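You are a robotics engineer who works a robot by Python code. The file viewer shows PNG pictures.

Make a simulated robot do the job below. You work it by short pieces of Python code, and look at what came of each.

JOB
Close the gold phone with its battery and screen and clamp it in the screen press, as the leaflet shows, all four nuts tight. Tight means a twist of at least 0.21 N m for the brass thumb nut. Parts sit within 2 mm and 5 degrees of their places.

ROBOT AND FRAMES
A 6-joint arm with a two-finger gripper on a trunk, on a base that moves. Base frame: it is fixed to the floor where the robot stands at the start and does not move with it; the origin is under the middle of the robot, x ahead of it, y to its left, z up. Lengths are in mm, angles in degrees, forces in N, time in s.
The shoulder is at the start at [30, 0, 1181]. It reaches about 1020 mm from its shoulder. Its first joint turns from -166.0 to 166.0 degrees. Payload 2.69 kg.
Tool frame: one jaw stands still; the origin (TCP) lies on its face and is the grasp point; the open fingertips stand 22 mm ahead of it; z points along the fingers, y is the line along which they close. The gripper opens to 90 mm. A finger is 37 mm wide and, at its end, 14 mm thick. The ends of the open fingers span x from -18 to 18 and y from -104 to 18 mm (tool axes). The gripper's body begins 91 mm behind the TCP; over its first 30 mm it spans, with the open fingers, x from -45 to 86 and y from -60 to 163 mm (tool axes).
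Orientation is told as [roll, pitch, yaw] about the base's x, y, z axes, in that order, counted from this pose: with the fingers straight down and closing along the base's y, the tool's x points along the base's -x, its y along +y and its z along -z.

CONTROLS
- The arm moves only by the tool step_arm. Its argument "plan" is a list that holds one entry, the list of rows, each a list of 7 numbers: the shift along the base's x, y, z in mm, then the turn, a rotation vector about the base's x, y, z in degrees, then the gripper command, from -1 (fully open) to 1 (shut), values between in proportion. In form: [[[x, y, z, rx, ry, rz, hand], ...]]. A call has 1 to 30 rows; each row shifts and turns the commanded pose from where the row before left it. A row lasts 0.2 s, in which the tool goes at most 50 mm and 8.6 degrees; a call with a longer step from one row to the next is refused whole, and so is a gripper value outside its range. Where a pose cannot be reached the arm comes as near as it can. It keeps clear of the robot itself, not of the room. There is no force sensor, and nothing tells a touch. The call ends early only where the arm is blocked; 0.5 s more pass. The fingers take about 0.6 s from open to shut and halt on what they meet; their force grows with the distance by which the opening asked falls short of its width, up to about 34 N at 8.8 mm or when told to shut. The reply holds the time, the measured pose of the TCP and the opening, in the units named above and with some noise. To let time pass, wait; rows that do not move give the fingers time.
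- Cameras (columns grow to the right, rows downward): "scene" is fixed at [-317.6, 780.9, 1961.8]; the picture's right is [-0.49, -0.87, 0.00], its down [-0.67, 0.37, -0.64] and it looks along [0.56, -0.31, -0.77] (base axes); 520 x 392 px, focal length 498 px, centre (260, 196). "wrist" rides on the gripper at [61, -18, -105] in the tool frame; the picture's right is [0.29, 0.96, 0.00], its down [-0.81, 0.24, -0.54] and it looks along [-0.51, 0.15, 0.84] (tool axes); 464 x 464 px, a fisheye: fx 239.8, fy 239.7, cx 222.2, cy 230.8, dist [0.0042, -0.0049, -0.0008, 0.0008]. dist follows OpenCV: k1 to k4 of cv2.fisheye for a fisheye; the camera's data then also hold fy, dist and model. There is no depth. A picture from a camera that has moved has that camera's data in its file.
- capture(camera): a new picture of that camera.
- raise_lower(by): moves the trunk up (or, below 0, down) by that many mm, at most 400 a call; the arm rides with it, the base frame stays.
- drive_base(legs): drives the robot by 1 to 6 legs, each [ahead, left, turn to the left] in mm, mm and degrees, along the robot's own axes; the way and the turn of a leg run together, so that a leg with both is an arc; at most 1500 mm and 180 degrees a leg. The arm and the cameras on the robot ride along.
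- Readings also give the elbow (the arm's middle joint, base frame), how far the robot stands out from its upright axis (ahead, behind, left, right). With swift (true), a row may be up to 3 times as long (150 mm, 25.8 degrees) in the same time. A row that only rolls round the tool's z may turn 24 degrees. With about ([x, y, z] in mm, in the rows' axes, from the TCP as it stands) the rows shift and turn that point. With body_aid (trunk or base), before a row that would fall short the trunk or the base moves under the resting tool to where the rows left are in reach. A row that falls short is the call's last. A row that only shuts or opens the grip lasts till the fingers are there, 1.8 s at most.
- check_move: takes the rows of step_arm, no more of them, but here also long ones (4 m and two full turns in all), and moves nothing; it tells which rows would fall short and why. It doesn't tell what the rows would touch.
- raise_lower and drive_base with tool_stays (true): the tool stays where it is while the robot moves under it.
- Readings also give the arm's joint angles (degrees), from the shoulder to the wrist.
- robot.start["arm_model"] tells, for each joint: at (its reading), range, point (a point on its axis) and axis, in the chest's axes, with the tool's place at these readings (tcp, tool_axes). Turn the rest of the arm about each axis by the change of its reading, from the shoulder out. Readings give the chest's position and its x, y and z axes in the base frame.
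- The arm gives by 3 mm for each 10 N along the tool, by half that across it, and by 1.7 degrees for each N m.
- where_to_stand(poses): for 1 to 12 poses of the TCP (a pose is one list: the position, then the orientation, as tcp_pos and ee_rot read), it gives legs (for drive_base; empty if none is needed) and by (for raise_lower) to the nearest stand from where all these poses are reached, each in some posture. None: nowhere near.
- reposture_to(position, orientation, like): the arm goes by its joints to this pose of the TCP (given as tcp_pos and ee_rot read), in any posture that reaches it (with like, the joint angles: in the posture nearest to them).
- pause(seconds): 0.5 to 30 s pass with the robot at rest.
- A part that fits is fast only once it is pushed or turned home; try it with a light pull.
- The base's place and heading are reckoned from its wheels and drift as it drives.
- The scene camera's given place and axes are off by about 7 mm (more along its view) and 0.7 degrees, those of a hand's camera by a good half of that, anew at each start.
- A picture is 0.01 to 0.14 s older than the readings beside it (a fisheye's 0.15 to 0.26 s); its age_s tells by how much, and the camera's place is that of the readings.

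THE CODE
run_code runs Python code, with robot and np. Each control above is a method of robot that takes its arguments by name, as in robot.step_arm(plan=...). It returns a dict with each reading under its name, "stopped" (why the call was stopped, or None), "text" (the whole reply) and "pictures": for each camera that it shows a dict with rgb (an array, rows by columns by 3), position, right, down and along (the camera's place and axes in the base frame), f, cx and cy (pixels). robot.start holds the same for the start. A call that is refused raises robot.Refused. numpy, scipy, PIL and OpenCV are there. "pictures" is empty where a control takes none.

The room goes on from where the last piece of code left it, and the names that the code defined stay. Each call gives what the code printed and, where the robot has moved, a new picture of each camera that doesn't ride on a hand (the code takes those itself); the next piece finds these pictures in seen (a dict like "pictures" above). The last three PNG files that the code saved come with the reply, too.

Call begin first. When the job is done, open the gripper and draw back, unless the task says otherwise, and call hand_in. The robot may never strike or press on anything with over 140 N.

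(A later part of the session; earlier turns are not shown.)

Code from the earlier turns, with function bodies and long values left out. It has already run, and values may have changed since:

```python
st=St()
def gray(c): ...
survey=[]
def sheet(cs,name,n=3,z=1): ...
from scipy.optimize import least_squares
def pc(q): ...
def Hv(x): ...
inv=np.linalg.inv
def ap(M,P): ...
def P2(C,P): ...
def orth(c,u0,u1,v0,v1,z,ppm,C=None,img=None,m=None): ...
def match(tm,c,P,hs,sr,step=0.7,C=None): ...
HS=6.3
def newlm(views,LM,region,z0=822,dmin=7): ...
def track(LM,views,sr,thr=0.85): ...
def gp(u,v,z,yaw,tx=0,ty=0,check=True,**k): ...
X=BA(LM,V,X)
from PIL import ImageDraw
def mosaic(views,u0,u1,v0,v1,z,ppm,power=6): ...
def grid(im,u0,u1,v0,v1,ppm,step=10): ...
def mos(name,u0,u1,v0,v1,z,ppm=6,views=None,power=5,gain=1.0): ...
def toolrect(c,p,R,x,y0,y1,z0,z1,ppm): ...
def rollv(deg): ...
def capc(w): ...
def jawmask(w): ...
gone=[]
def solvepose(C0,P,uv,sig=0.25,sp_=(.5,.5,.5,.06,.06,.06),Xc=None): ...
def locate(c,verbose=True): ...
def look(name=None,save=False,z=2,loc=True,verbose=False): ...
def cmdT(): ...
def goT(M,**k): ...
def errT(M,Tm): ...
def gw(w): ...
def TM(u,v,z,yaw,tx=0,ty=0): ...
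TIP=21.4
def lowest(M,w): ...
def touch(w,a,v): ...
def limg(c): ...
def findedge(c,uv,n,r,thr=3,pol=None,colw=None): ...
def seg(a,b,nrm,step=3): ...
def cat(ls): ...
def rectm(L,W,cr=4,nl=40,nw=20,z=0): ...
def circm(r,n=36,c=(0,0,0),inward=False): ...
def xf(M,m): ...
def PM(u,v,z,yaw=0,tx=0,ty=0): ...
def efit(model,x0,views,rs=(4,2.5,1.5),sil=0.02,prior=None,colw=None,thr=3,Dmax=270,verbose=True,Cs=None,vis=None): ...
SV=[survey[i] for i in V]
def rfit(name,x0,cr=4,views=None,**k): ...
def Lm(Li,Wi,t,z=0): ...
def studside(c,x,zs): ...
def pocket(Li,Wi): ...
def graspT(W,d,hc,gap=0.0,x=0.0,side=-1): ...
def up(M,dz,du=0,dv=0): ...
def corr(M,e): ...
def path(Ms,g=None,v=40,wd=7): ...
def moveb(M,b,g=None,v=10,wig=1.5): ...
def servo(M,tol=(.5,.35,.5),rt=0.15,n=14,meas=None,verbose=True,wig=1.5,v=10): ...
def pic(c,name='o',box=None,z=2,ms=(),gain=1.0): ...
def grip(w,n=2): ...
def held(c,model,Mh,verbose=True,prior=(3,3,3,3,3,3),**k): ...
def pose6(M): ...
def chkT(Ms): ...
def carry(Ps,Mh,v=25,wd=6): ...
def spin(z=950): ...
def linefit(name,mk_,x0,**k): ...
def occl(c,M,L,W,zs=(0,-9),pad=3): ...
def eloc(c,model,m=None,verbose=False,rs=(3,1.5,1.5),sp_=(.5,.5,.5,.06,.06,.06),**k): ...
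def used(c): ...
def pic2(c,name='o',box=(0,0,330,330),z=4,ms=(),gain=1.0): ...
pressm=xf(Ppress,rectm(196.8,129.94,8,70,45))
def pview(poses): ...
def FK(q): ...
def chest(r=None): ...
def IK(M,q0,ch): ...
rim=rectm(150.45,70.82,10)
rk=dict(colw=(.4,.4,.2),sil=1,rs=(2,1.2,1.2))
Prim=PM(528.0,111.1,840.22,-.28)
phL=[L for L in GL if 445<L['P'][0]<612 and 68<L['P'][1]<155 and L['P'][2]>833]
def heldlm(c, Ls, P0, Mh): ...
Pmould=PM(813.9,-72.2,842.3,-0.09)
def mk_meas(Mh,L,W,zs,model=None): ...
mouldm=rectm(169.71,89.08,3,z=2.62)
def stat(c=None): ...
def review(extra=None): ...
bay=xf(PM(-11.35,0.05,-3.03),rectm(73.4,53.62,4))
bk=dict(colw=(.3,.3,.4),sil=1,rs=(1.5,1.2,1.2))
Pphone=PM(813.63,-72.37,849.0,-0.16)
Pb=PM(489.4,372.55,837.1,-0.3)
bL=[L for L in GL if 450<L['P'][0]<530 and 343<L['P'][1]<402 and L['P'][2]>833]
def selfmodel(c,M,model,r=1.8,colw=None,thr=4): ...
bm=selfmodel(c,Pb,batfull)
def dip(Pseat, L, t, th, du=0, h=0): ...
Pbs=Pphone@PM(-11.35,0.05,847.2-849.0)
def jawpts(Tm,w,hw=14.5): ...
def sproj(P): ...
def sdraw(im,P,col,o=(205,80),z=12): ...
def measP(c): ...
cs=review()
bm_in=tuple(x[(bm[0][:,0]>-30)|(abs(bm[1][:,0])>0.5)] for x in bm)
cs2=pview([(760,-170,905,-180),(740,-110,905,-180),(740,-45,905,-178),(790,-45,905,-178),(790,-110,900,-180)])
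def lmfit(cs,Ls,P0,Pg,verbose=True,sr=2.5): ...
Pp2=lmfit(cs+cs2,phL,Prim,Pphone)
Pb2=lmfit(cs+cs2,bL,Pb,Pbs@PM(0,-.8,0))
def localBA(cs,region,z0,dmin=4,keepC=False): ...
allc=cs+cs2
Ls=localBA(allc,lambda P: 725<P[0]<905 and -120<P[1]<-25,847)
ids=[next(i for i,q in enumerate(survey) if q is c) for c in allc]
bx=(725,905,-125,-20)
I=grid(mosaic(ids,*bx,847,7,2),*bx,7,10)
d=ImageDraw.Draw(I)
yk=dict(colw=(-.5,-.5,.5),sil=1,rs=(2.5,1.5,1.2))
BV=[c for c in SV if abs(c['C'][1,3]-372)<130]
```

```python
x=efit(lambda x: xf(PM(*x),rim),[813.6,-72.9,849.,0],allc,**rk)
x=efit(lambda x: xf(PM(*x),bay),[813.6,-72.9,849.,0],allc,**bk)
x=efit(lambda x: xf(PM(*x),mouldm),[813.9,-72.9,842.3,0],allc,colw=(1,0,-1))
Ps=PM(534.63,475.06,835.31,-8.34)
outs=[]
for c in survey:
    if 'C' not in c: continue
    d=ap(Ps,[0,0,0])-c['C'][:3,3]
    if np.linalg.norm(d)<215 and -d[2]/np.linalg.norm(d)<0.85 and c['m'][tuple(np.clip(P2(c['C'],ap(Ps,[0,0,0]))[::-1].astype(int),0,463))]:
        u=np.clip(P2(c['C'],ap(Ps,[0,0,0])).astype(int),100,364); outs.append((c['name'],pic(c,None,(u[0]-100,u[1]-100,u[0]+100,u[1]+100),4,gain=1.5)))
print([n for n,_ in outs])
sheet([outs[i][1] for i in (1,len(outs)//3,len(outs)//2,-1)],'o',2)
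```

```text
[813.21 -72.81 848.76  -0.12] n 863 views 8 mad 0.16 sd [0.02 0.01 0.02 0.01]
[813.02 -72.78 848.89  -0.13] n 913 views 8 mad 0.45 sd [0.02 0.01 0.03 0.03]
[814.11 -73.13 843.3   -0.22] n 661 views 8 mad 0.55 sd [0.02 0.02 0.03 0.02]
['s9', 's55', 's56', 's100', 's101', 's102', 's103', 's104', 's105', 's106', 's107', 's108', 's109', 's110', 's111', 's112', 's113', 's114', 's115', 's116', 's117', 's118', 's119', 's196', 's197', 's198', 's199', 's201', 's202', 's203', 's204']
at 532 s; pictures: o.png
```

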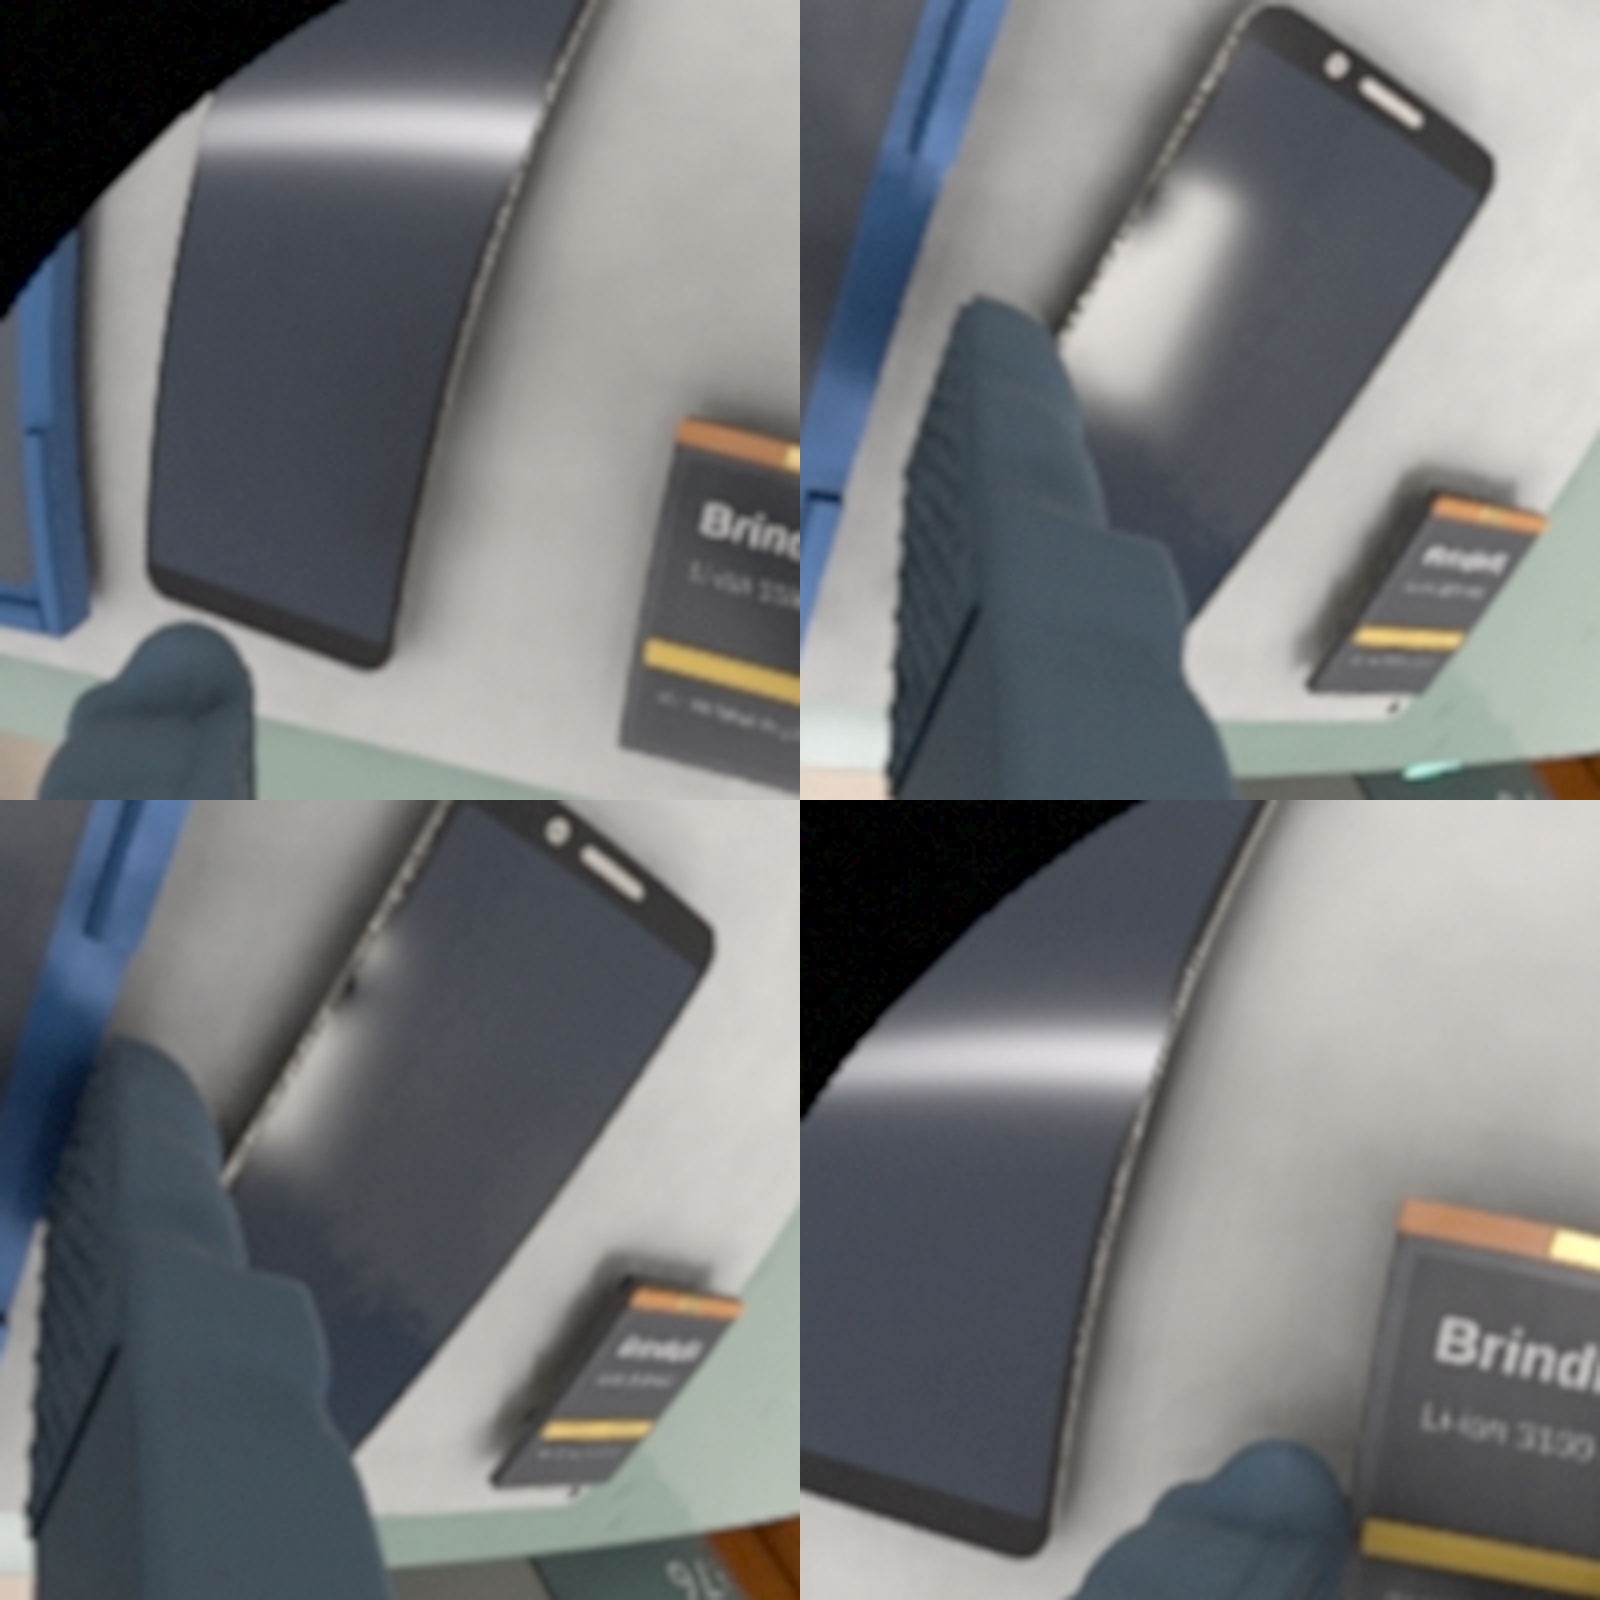

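```python
Gs,a,wq=graspT(69.6,3.5,2.5,gap=0.5); print(a,wq)
Pphone=PM(813.35,-72.83,849.0,-0.12)
Pss=Pphone@PM(0,0,0.6)
Pt=dip(Pss,149.3,2.3,4.8,0,0.3)
grip(76); refs=[]
goT(up(Pt@Gs,40))
for dz in (12,6,5):
    goT(up(Pt@Gs,dz),v=8); c=look(loc=False); eloc(c,pressm,occl(c,Pmould,171,92,(3,-9),2),True); refs.append(c)
print('rim  ',end='');xr=efit(lambda x: xf(PM(x[0],x[1],849.0,x[2]),rectm(x[3],x[4],10)),[813.3,-72.8,-.12,150.45,70.82],refs,**rk)
print('outer',end='');xo=efit(lambda x: xf(PM(x[0],x[1],849.2,x[2]),rectm(x[3],x[4],10)),[813.3,-72.8,-.12,154.6,75],refs,colw=(-.7,-.3,.2),rs=(1.5,1.2,1.2))
pic2(c,ms=[xf(PM(xr[0],xr[1],849,xr[2]),rectm(xr[3],xr[4],10))])
path([up(cmdT(),60)],v=15)
Tg=Ps@Gs
gp(680,-80,950,-180); gp(600,100,960,-90); gp(590,250,960,0); gp(560,400,950,100); gp(535,440,910,170,-6)
chkT([up(Tg,30),Tg]); path([up(Tg,30)],v=20,wd=5); c=look(verbose=True); print(c['q']); st.b=errT(c['T'],cmdT())
c=servo(up(Tg,8,0,-.5),tol=(1,.6,.8),rt=0.35)
scm=rectm(149.25,69.56,10); sk=dict(rs=(2.5,1.5,1.2),colw=(.33,.33,.33))
print(pose6(c['T']@held(c,scm,inv(c['T'])@Ps,**sk)))
pic2(c,'p')
```

```text
9.247701328699934 67.84193537789503
  eloc d [-0.43  0.54 -0.01 -0.01  0.02  0.07] n 105 mad 0.08 sd [0.05 0.06 0.07 0.04 0.04 0.03]
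  eloc d [ 0.16 -0.16 -0.75  0.01  0.03  0.01] n 105 mad 0.06 sd [0.04 0.06 0.07 0.04 0.04 0.03]
  eloc d [ 0.03 -0.21 -0.01  0.    0.02  0.05] n 105 mad 0.07 sd [0.04 0.06 0.07 0.04 0.04 0.03]
rim  [813.63 -72.76  -0.14 150.64  70.94] n 333 views 3 mad 0.13 sd [0.02 0.01 0.02 0.05 0.03]
outer[813.29 -72.8   -0.2  155.63  75.13] n 304 views 3 mad 0.11 sd [0.03 0.01 0.02 0.05 0.03]
  loc n 6 med 0.18 dx [-0.67 -0.26  0.35]
[-43.2, 31.5, 0.0, 122.5, -10.3, 33.4, -119.9]
servo it 2 err [-0.03 -0.36  0.41  0.08  0.18  0.1 ] bias [ 1.09  0.27 -1.13  0.01  0.05  0.19] w 75.8
  held d [-0.33 -0.15 -0.12 -0.09 -0.05  0.09] n 115 mad 0.13 sd [0.04 0.04 0.07 0.24 0.07 0.03]
[534.28 474.96 835.19  -0.09  -0.05  -8.25]
at 558 s; pictures: scene, o.png, p.png
```

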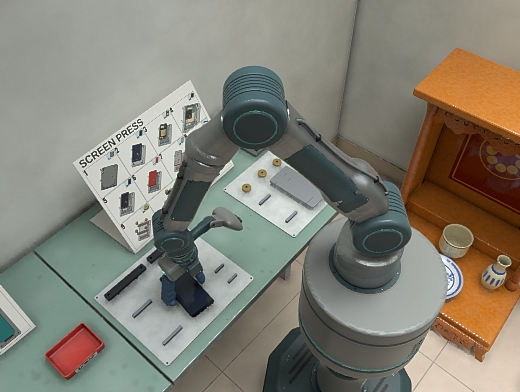

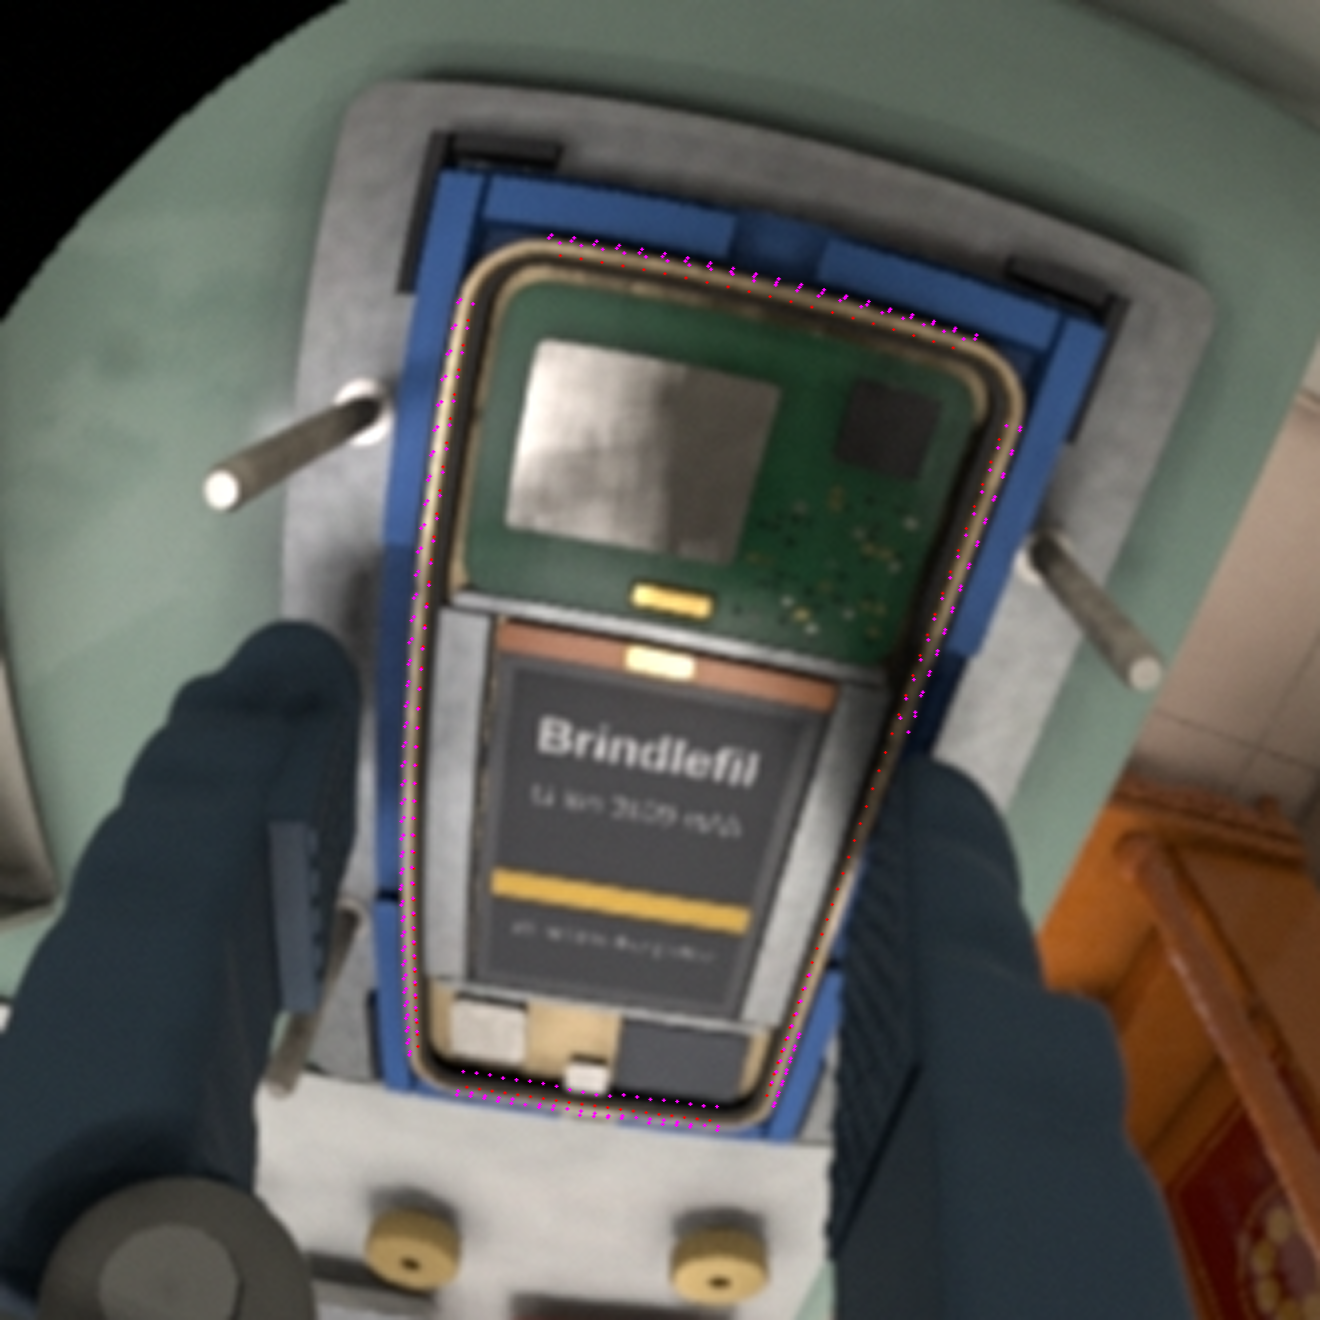

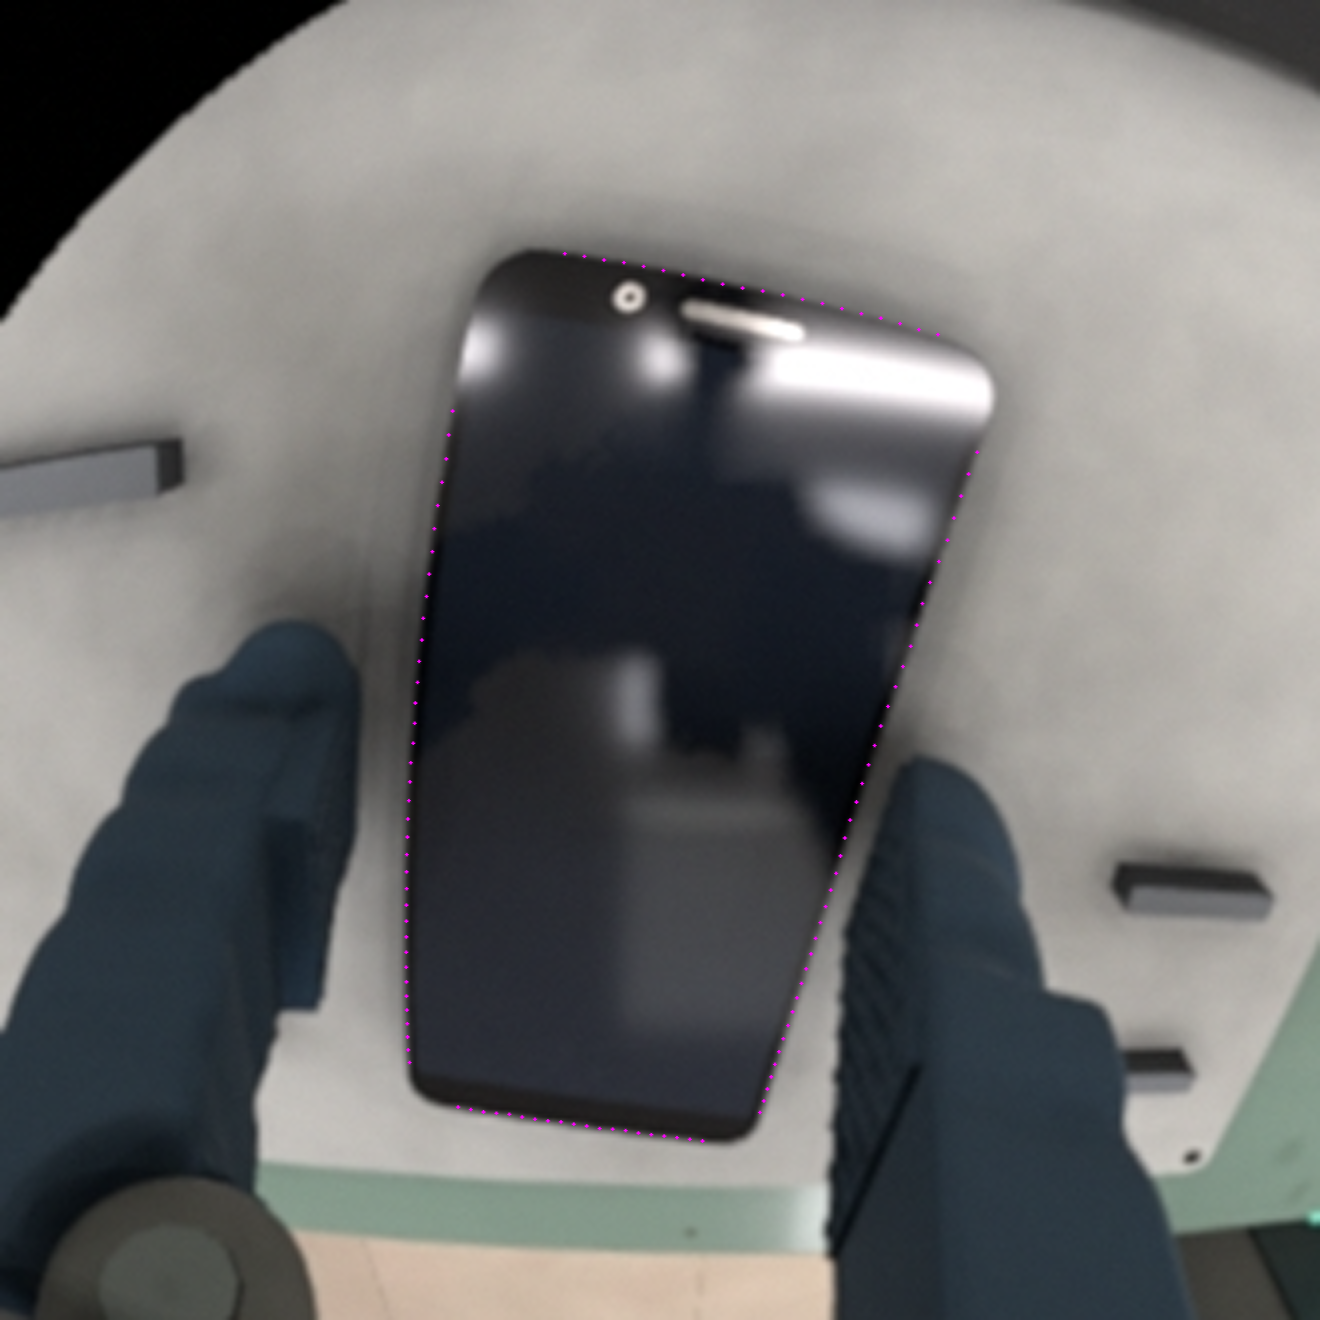

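```python
Pphone=PM(813.45,-72.78,849.0,-0.16)
def measS(c): return eloc(c,xf(Ps,scm),rs=(3,1.5,1.2),colw=(.33,.33,.33))
moveb(up(Tg,0.8,0,-0.5),st.b,v=3); c=look(loc=False); measS(c); print(errT(c['T'],Tg)); st.b=st.b+0.5*(errT(c['T'],cmdT())-st.b)
c=servo(Tg,tol=(.8,.45,.35),rt=0.3,n=15,meas=measS); print(lowest(c['T'],68))
Mh=held(c,scm,inv(c['T'])@Ps,**sk); print(pose6(c['T']@Mh))
gone.append((450,620,425,525))
grip(68); c=look(); Mh=held(c,scm,Mh,**sk); print(c['w'],pose6(c['T']@Mh),errT(c['T'],Tg))
grip(64); c=look(); Mh=held(c,scm,Mh,**sk); print(c['w'],pose6(c['T']@Mh),errT(c['T'],Tg))
path([up(cmdT(),12)],v=4); c=look(); Mh=held(c,scm,Mh,**sk); print(c['w'],pose6(c['T']@Mh),errT(c['T'],Tg),c['q'])
robot.pause(seconds=3); c=look(); Mh=held(c,scm,Mh,**sk); cB=c
print('tool in part',pose6(inv(Mh)),lowest(inv(Mh),c['w']))
pic2(c,z=3)
```

```text
[-0.44 -0.25  1.27  0.16  0.21  0.02]
servo it 6 err [-0.06 -0.01  0.27 -0.12  0.09  0.24] bias [ 1.76 -0.33 -1.85 -0.1   0.    0.21] w 75.8
(np.float64(832.0635837014338), np.float64(828.3150654011208))
  held d [-0.02  0.    0.07  0.02 -0.08  0.02] n 98 mad 0.13 sd [0.04 0.04 0.07 0.22 0.07 0.03]
[534.61 475.06 835.38   0.02  -0.08  -8.32]
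  held d [-0.43 -0.48  0.45 -0.74  0.08  0.35] n 84 mad 0.14 sd [0.04 0.05 0.07 0.22 0.07 0.03]
69.3 [535.43 474.68 836.69  -0.49  -0.39  -8.49] [ 0.85 -0.    0.99  0.07 -0.33 -0.28]
  held d [-0.   -0.33 -0.11 -0.01  0.11  0.04] n 84 mad 0.17 sd [0.04 0.05 0.07 0.23 0.07 0.04]
68.3 [534.04 473.22 836.65  -0.48  -0.26  -8.45] [-0.48 -1.14  1.05  0.09 -0.31 -0.28]
  held d [ 0.01  0.03 -0.01 -0.21 -0.02  0.02] n 83 mad 0.18 sd [0.04 0.05 0.08 0.23 0.07 0.04]
68.3 [533.95 474.58 848.2   -0.77  -0.2   -8.4 ] [-0.55  0.22 12.65  0.02 -0.22 -0.24] [-43.4, 33.5, 0.0, 122.7, -11.5, 31.3, -118.1]
  held d [-0.01  0.    0.01  0.02  0.    0.  ] n 84 mad 0.17 sd [0.04 0.05 0.08 0.23 0.07 0.04]
tool in part [  0.12 -31.95  16.96 171.55  -0.02  -0.19] (np.float64(-4.213530812033962), np.float64(-6.630538023041586))
at 574 s; pictures: scene, o.png
```

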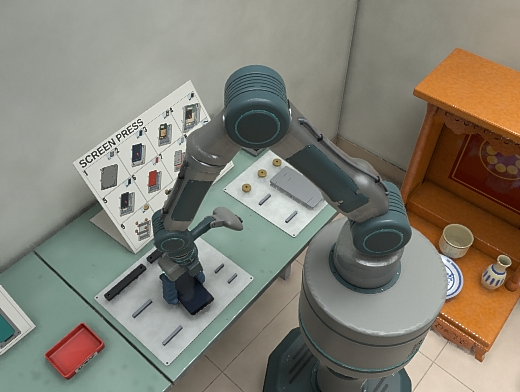

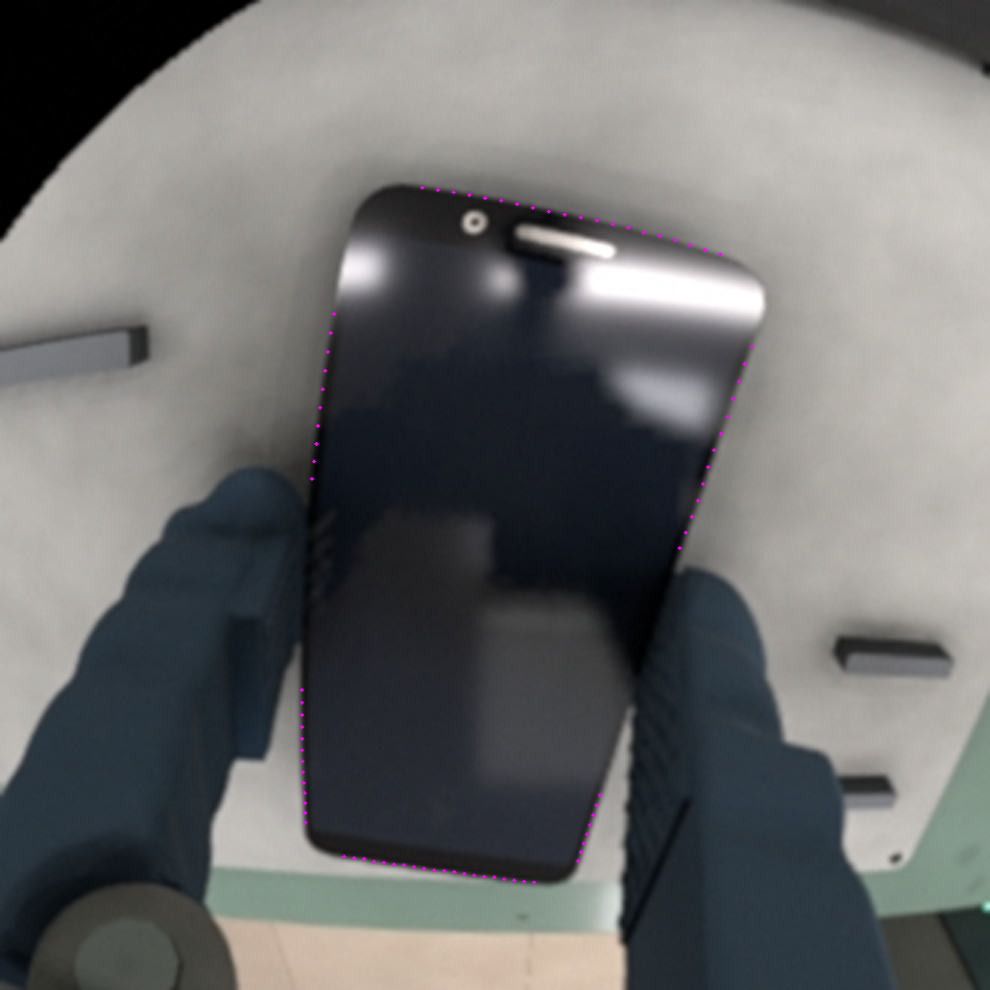

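```python
hs=[]
for P in [PM(540,500,862,-8,0,6),PM(550,500,865,-30,0,-5),PM(560,480,865,-55,0,0)]:
    carry([P],Mh,v=15); c=look(loc=False); hs.append(c); held(c,scm,Mh,**sk)
x=efit(lambda x: xf(Mh@Hv(x),scm),np.zeros(6),hs+[cB],Cs=[X]*4,sil=1,rs=(2,1.2,1.2),colw=(.33,.33,.33),vis=None) if False else None
def heldN(cs,model,Mh,size=None,**k):
    for c in cs: c['Csave']=c['C']
    T0=cs[0]['T']
    x=efit(lambda x: xf(T0@Mh@Hv(x),model),np.zeros(6),cs,Cs=[T0@X]*len(cs),**k); return Mh@Hv(x)
Mh=heldN(hs,scm,Mh,**sk); cB=hs[-1]
print('tool in part',pose6(inv(Mh)),lowest(inv(Mh),c['w']))
sheet([pic(c,None,(60,30,290,320),3,[xf(c['T']@Mh,scm)]) for c in hs],'o',3)
```

```text
held d [-0.03 -0.02 -0.01  0.22  0.07  0.05] n 81 mad 0.13 sd [0.03 0.05 0.09 0.22 0.08 0.04]
  held d [ 0.11 -0.09 -0.2   0.64  0.18  0.  ] n 80 mad 0.17 sd [0.04 0.05 0.08 0.24 0.07 0.04]
  held d [-0.03  0.03 -0.19 -0.29  0.1  -0.02] n 84 mad 0.14 sd [0.04 0.05 0.07 0.24 0.06 0.03]
[ 0.01 -0.03 -0.15  0.16  0.11  0.01] n 246 views 3 mad 0.16 sd [0.02 0.03 0.04 0.14 0.04 0.02]
tool in part [  0.08 -31.87  17.2  171.39  -0.13  -0.19] (np.float64(-3.997392891433737), np.float64(-6.632078472581178))
at 579 s; pictures: scene
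```

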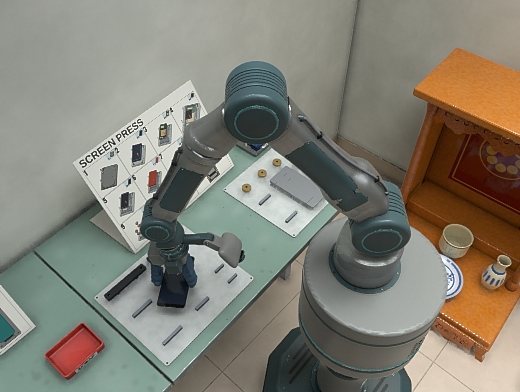

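```python
carry([PM(570,420,950,-80),PM(600,300,950,-150),PM(610,200,950,-225),PM(630,60,950,-315),PM(680,-72,950,-360),PM(813,-72.7,915)],Mh)
c=look(loc=False); st.b=errT(c['T'],cmdT()); ebox=(148,66,210,90); print(c['q'],c['w'])
Pss=Pphone@PM(0,0,0.6); Pt=dip(Pss,149.3,2.3,4.8,0,0.0)
moveb(up(Pt,35)@inv(Mh),st.b); moveb(up(Pt,7)@inv(Mh),st.b,v=6)
meas=mk_meas(Mh,150,70,(0,-2))
c=look(loc=False); meas(c); st.b=errT(c['T'],cmdT()); print(errT(c['T']@Mh,Pt))
def blob(c,box):
    x0,y0,x1,y1=box; g=gray(c)[y0:y1,x0:x1]; g=np.maximum(g-(g.max()+np.median(g))/2,0); Y,Xx=np.mgrid[y0:y1,x0:x1]; return np.array([(g*Xx).sum(),(g*Y).sum()])/g.sum()
dbox=(152,68,164,80)
print(blob(cB,dbox),blob(hs[0],dbox),blob(c,dbox))
c=servo(up(Pt,3.2,0,-0.2)@inv(Mh),tol=(.35,.3,.6),rt=0.15,meas=meas,n=25)
def edges(c,M): return ap(inv(Pss)@c['T']@M,[[74.63,34.8,-2.3],[74.63,-34.8,-2.3],[-74.63,0,-2.3]])-[[74.63,34.8,-2.3],[74.63,-34.8,-2.3],[-74.63,0,-2.3]]
print(edges(c,Mh),lowest(c['T'],c['w']))
pic2(c,box=(80,20,290,310),z=5,ms=[xf(Pphone,rim),xf(c['T']@Mh,scm)],gain=1.4)
```

```text
[21.6, 47.5, 0.0, 78.8, -10.3, 50.7, 164.7] 68.3
[ 0.45 -0.09  7.06 -0.17 -0.19  0.07]
[157.67  73.68] [157.81  73.53] [157.78  73.46]
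servo it 7 err [ 0.26  0.19 -0.02 -0.08 -0.02  0.07] bias [ 2.49  0.37 -2.51 -0.01  0.02  0.11] w 68.3
[[ 0.19  0.04  3.12]
 [ 0.27  0.04  3.21]
 [ 0.75 -0.11 15.61]] (np.float64(853.6145434483749), np.float64(851.1445853120715))
at 604 s; pictures: scene, o.png
```

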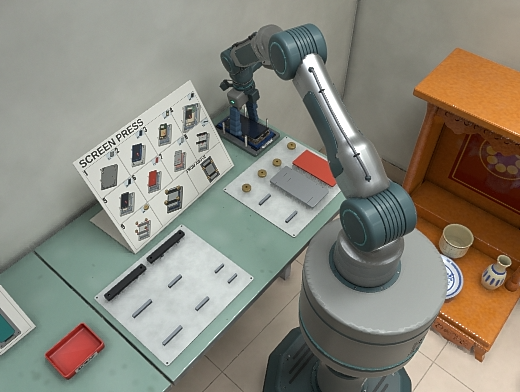

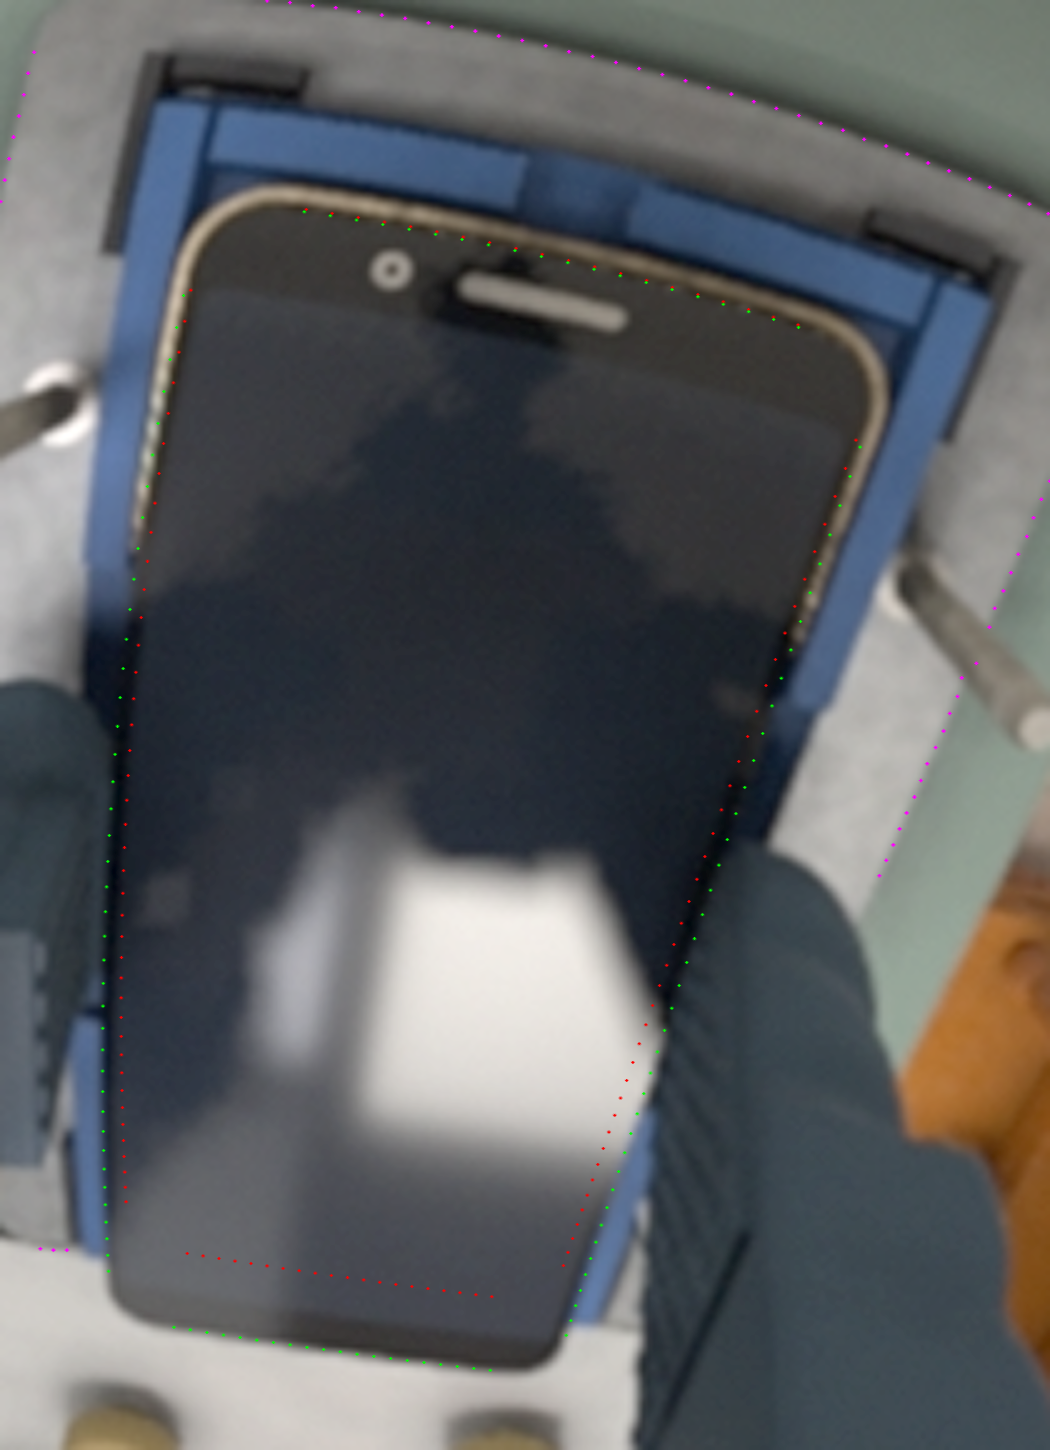

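```python
def sstat():
    c=look(loc=False); meas(c); print('edge',edges(c,Mh).round(2).tolist(),'dot',blob(c,dbox),'low',np.round(lowest(c['T'],c['w']),1),'err',errT(c['T']@Mh,Pt)); return c
moveb(up(Pt,0.5,-0.6,-0.2)@inv(Mh),st.b,v=2); c=sstat()
```

```text
edge [[-0.3, -0.66, 1.24], [-0.85, -0.65, 0.93], [-0.12, 0.47, 12.66]] dot [157.83  73.41] low [851. 849.] err [-0.62 -0.1   0.63  0.25 -0.35 -0.45]
at 606 s; pictures: scene
```

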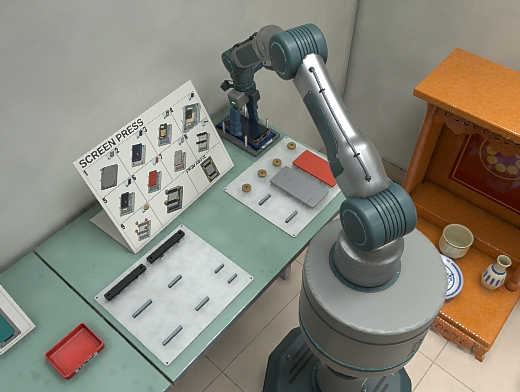

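```python
for i in range(6):
    e=errT(c['T']@Mh,up(Pt,0.0,-0.1,-0.15)); ed=edges(c,Mh)
    if abs(e[5])<0.15 and abs(ed[:2,1].mean()+0.15)<0.3 and abs(ed[:2,0].mean()+0.1)<0.35 and ed[:2,2].mean()<0.7: break
    k=np.array([.7,.7,.6,.5,.5,.6]); Pc=cmdT()@Mh
    path([corr(Pc,-e*k)@inv(Mh)]); c=sstat()
pic2(c,box=(80,20,290,310),z=5,ms=[xf(Pphone,rim),xf(c['T']@Mh,scm)],gain=1.4)
```

```text
edge [[0.26, -0.47, 0.93], [0.32, -0.47, 0.95], [0.79, -0.61, 13.18]] dot [157.83  73.41] low [851.3 848.9] err [ 0.27 -0.54  0.81 -0.02 -0.1   0.05]
edge [[-0.67, -0.39, 0.95], [-0.57, -0.39, 0.94], [-0.14, -0.6, 12.95]] dot [157.84  73.41] low [851.2 848.8] err [-0.65 -0.49  0.7   0.01 -0.19  0.08]
edge [[0.22, 0.34, 0.89], [0.33, 0.35, 0.84], [0.73, 0.12, 12.44]] dot [157.8   73.36] low [850.9 848.6] err [ 0.23  0.23  0.41  0.04 -0.35  0.08]
edge [[-0.17, 0.31, 0.9], [-0.06, 0.31, 0.73], [0.4, 0.05, 13.17]] dot [157.81  73.38] low [851.1 848.9] err [-0.12  0.17  0.75  0.14 -0.05  0.09]
edge [[-0.23, 0.3, 0.92], [-0.13, 0.3, 0.75], [0.33, 0.06, 13.2]] dot [157.77  73.36] low [851.1 848.9] err [-0.19  0.18  0.77  0.14 -0.05  0.08]
edge [[0.22, -0.57, 0.6], [-0.07, -0.57, 0.58], [0.58, 0.05, 12.79]] dot [157.76  73.37] low [850.9 848.5] err [ 0.06 -0.26  0.44  0.01 -0.11 -0.24]
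at 611 s; pictures: scene, o.png
```

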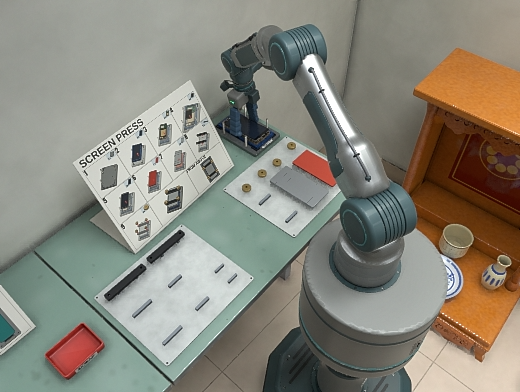

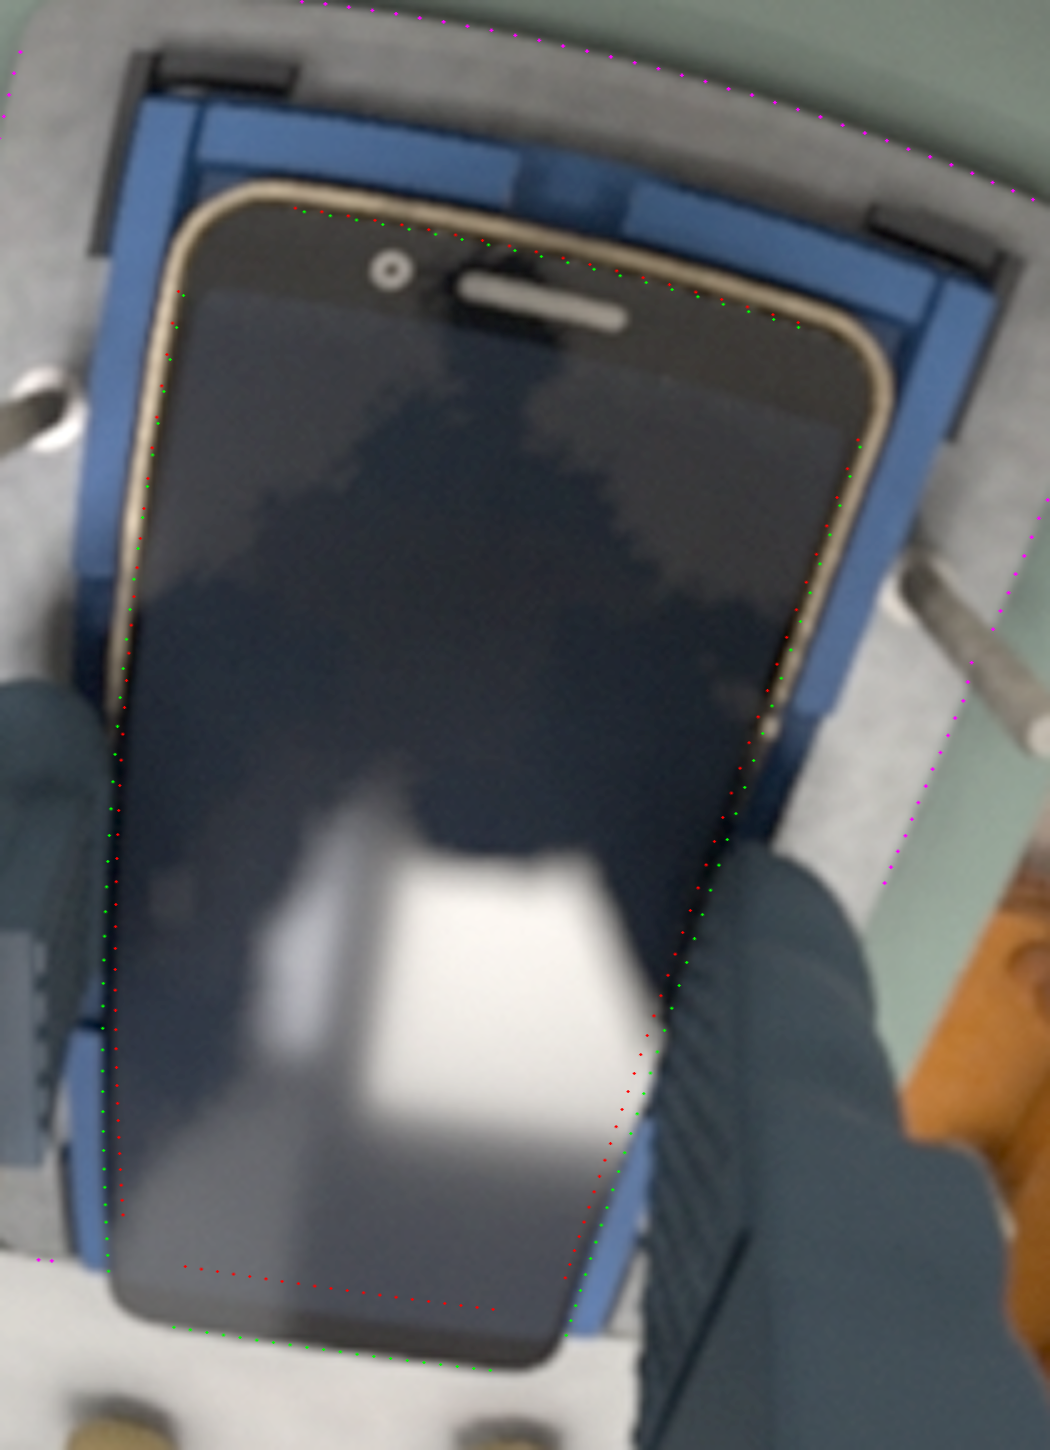

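```python
grip(72,3); c=look(loc=False); meas(c); print(c['w'],errT(c['T']@Mh,Pt))
pic(c,'p',box=(80,20,290,310),z=5,ms=[xf(Pphone,rim)],gain=1.4)
path([up(cmdT(),8,0,-0.5),up(cmdT(),50)],v=8); grip(90)
cs=review()+pview([(740,-110,905,-180),(745,-60,905,-178)])
for c in cs[3:]: eloc(c,pressm,occl(c,Pmould,171,90,(3,-9),2),True)
ids=[next(i for i,q in enumerate(survey) if q is c) for c in cs]
mos('o',722,905,-125,-20,849.5,7,ids,3,1.3)
```

```text
71.7 [-0.74 -0.32 -1.2  -0.27  0.34 -0.26]
  eloc d [ 0.06  0.58 -0.07  0.01 -0.01  0.02] n 147 mad 0.09 sd [0.07 0.07 0.08 0.04 0.03 0.02]
  eloc d [-0.01  0.61 -0.24 -0.03 -0.02  0.01] n 168 mad 0.10 sd [0.08 0.07 0.05 0.04 0.03 0.02]
  eloc d [ 0.06  0.46  0.03  0.03  0.01 -0.06] n 157 mad 0.15 sd [0.08 0.06 0.1  0.04 0.04 0.02]
  eloc d [-0.22 -0.53  0.31  0.03  0.01 -0.01] n 140 mad 0.10 sd [0.09 0.07 0.08 0.04 0.04 0.02]
  eloc d [ 0.12  0.4   0.42 -0.06 -0.04 -0.01] n 149 mad 0.18 sd [0.09 0.06 0.07 0.04 0.04 0.02]
at 622 s; pictures: scene, p.png, o.png
```

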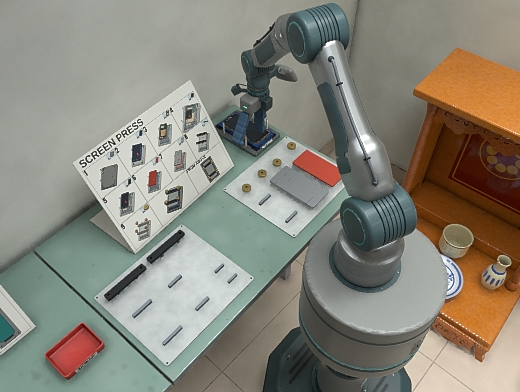

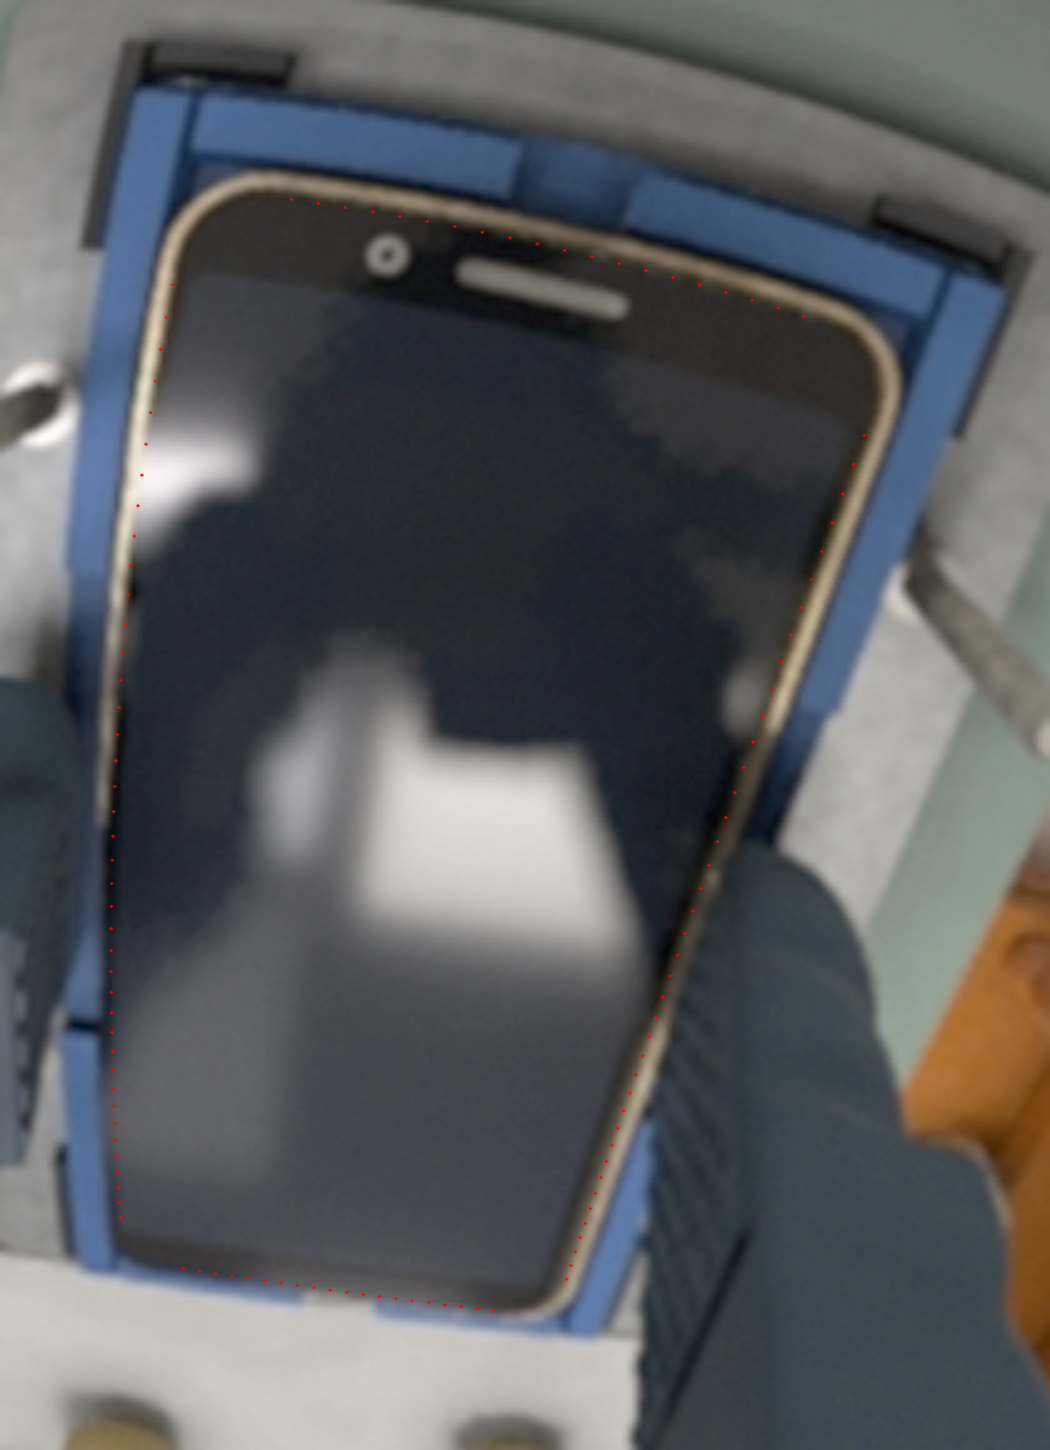

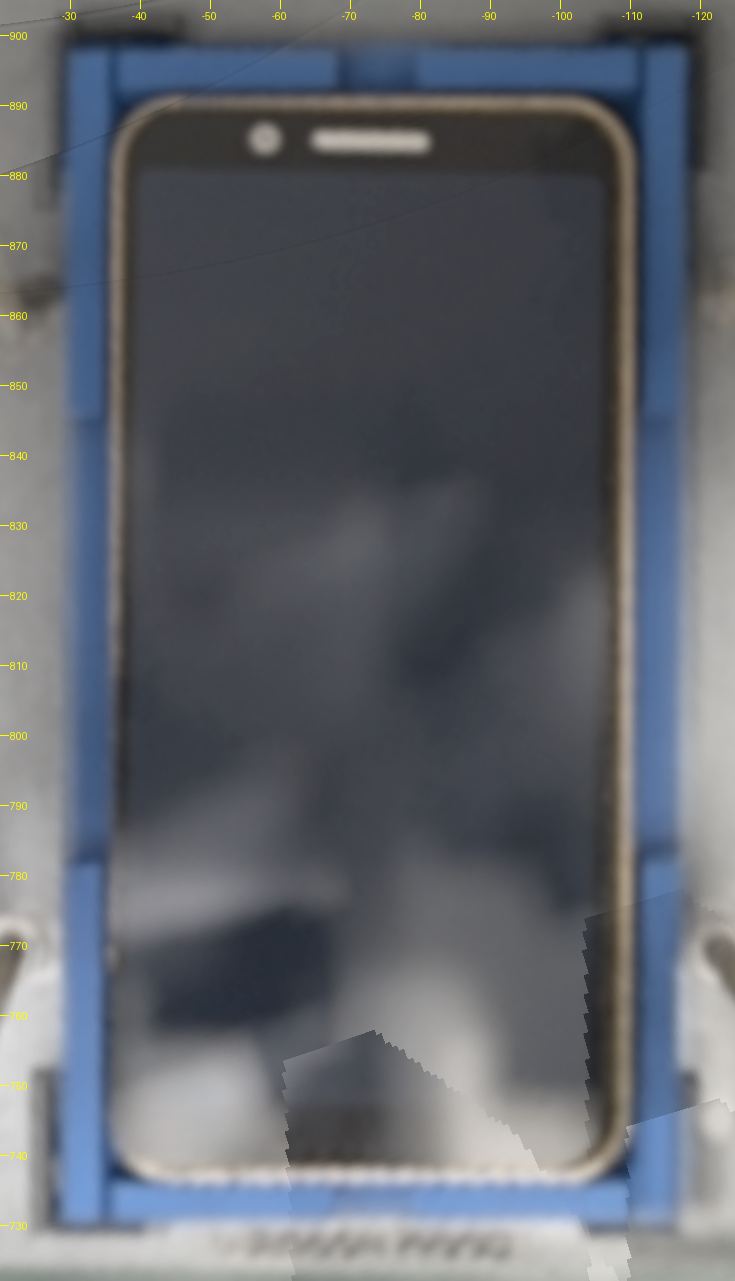

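```python
def measQ(c): return eloc(c,pressm,occl(c,Pmould,171,92,(3,-9),2))
Tn=TM(768,-85,850.8+TIP,-180)
goT(up(Tn,35),v=15); c=look(loc=False); measQ(c); st.b=errT(c['T'],cmdT())
c=servo(up(Tn,3),tol=(1.5,1,.6),rt=.4,meas=measQ)
def rview(c,z=849.5): return np.array(grid(orth(c,725,900,-120,-25,z,6),725,900,-120,-25,6))
hist=[]
for i in range(6):
    path([up(cmdT(),-0.9)]); c=look(loc=False); measQ(c); e=errT(c['T'],cmdT())-st.b; print(lowest(c['T'],90)[0].round(2),e)
    if e[2]>0.9 and lowest(c['T'],90)[0]<851.8: break
sheet([rview(c)],'o',1)
```

```text
servo it 2 err [ 0.03  0.9   0.59 -0.27  0.22  0.36] bias [ 0.21  0.1  -0.72  0.27 -0.12 -0.09] w 89.6
853.24 [ 0.09  1.06  0.11 -0.2   0.12  0.19]
852.2 [ 0.03  0.16 -0.03 -0.16  0.11  0.15]
851.09 [ 0.42  0.09 -0.24 -0.21  0.1   0.16]
850.96 [ 0.37  0.33  0.5  -0.23  0.02  0.12]
850.9 [ 2.25  0.28  1.36 -0.22  0.07  0.16]
at 631 s; pictures: scene, o.png
```

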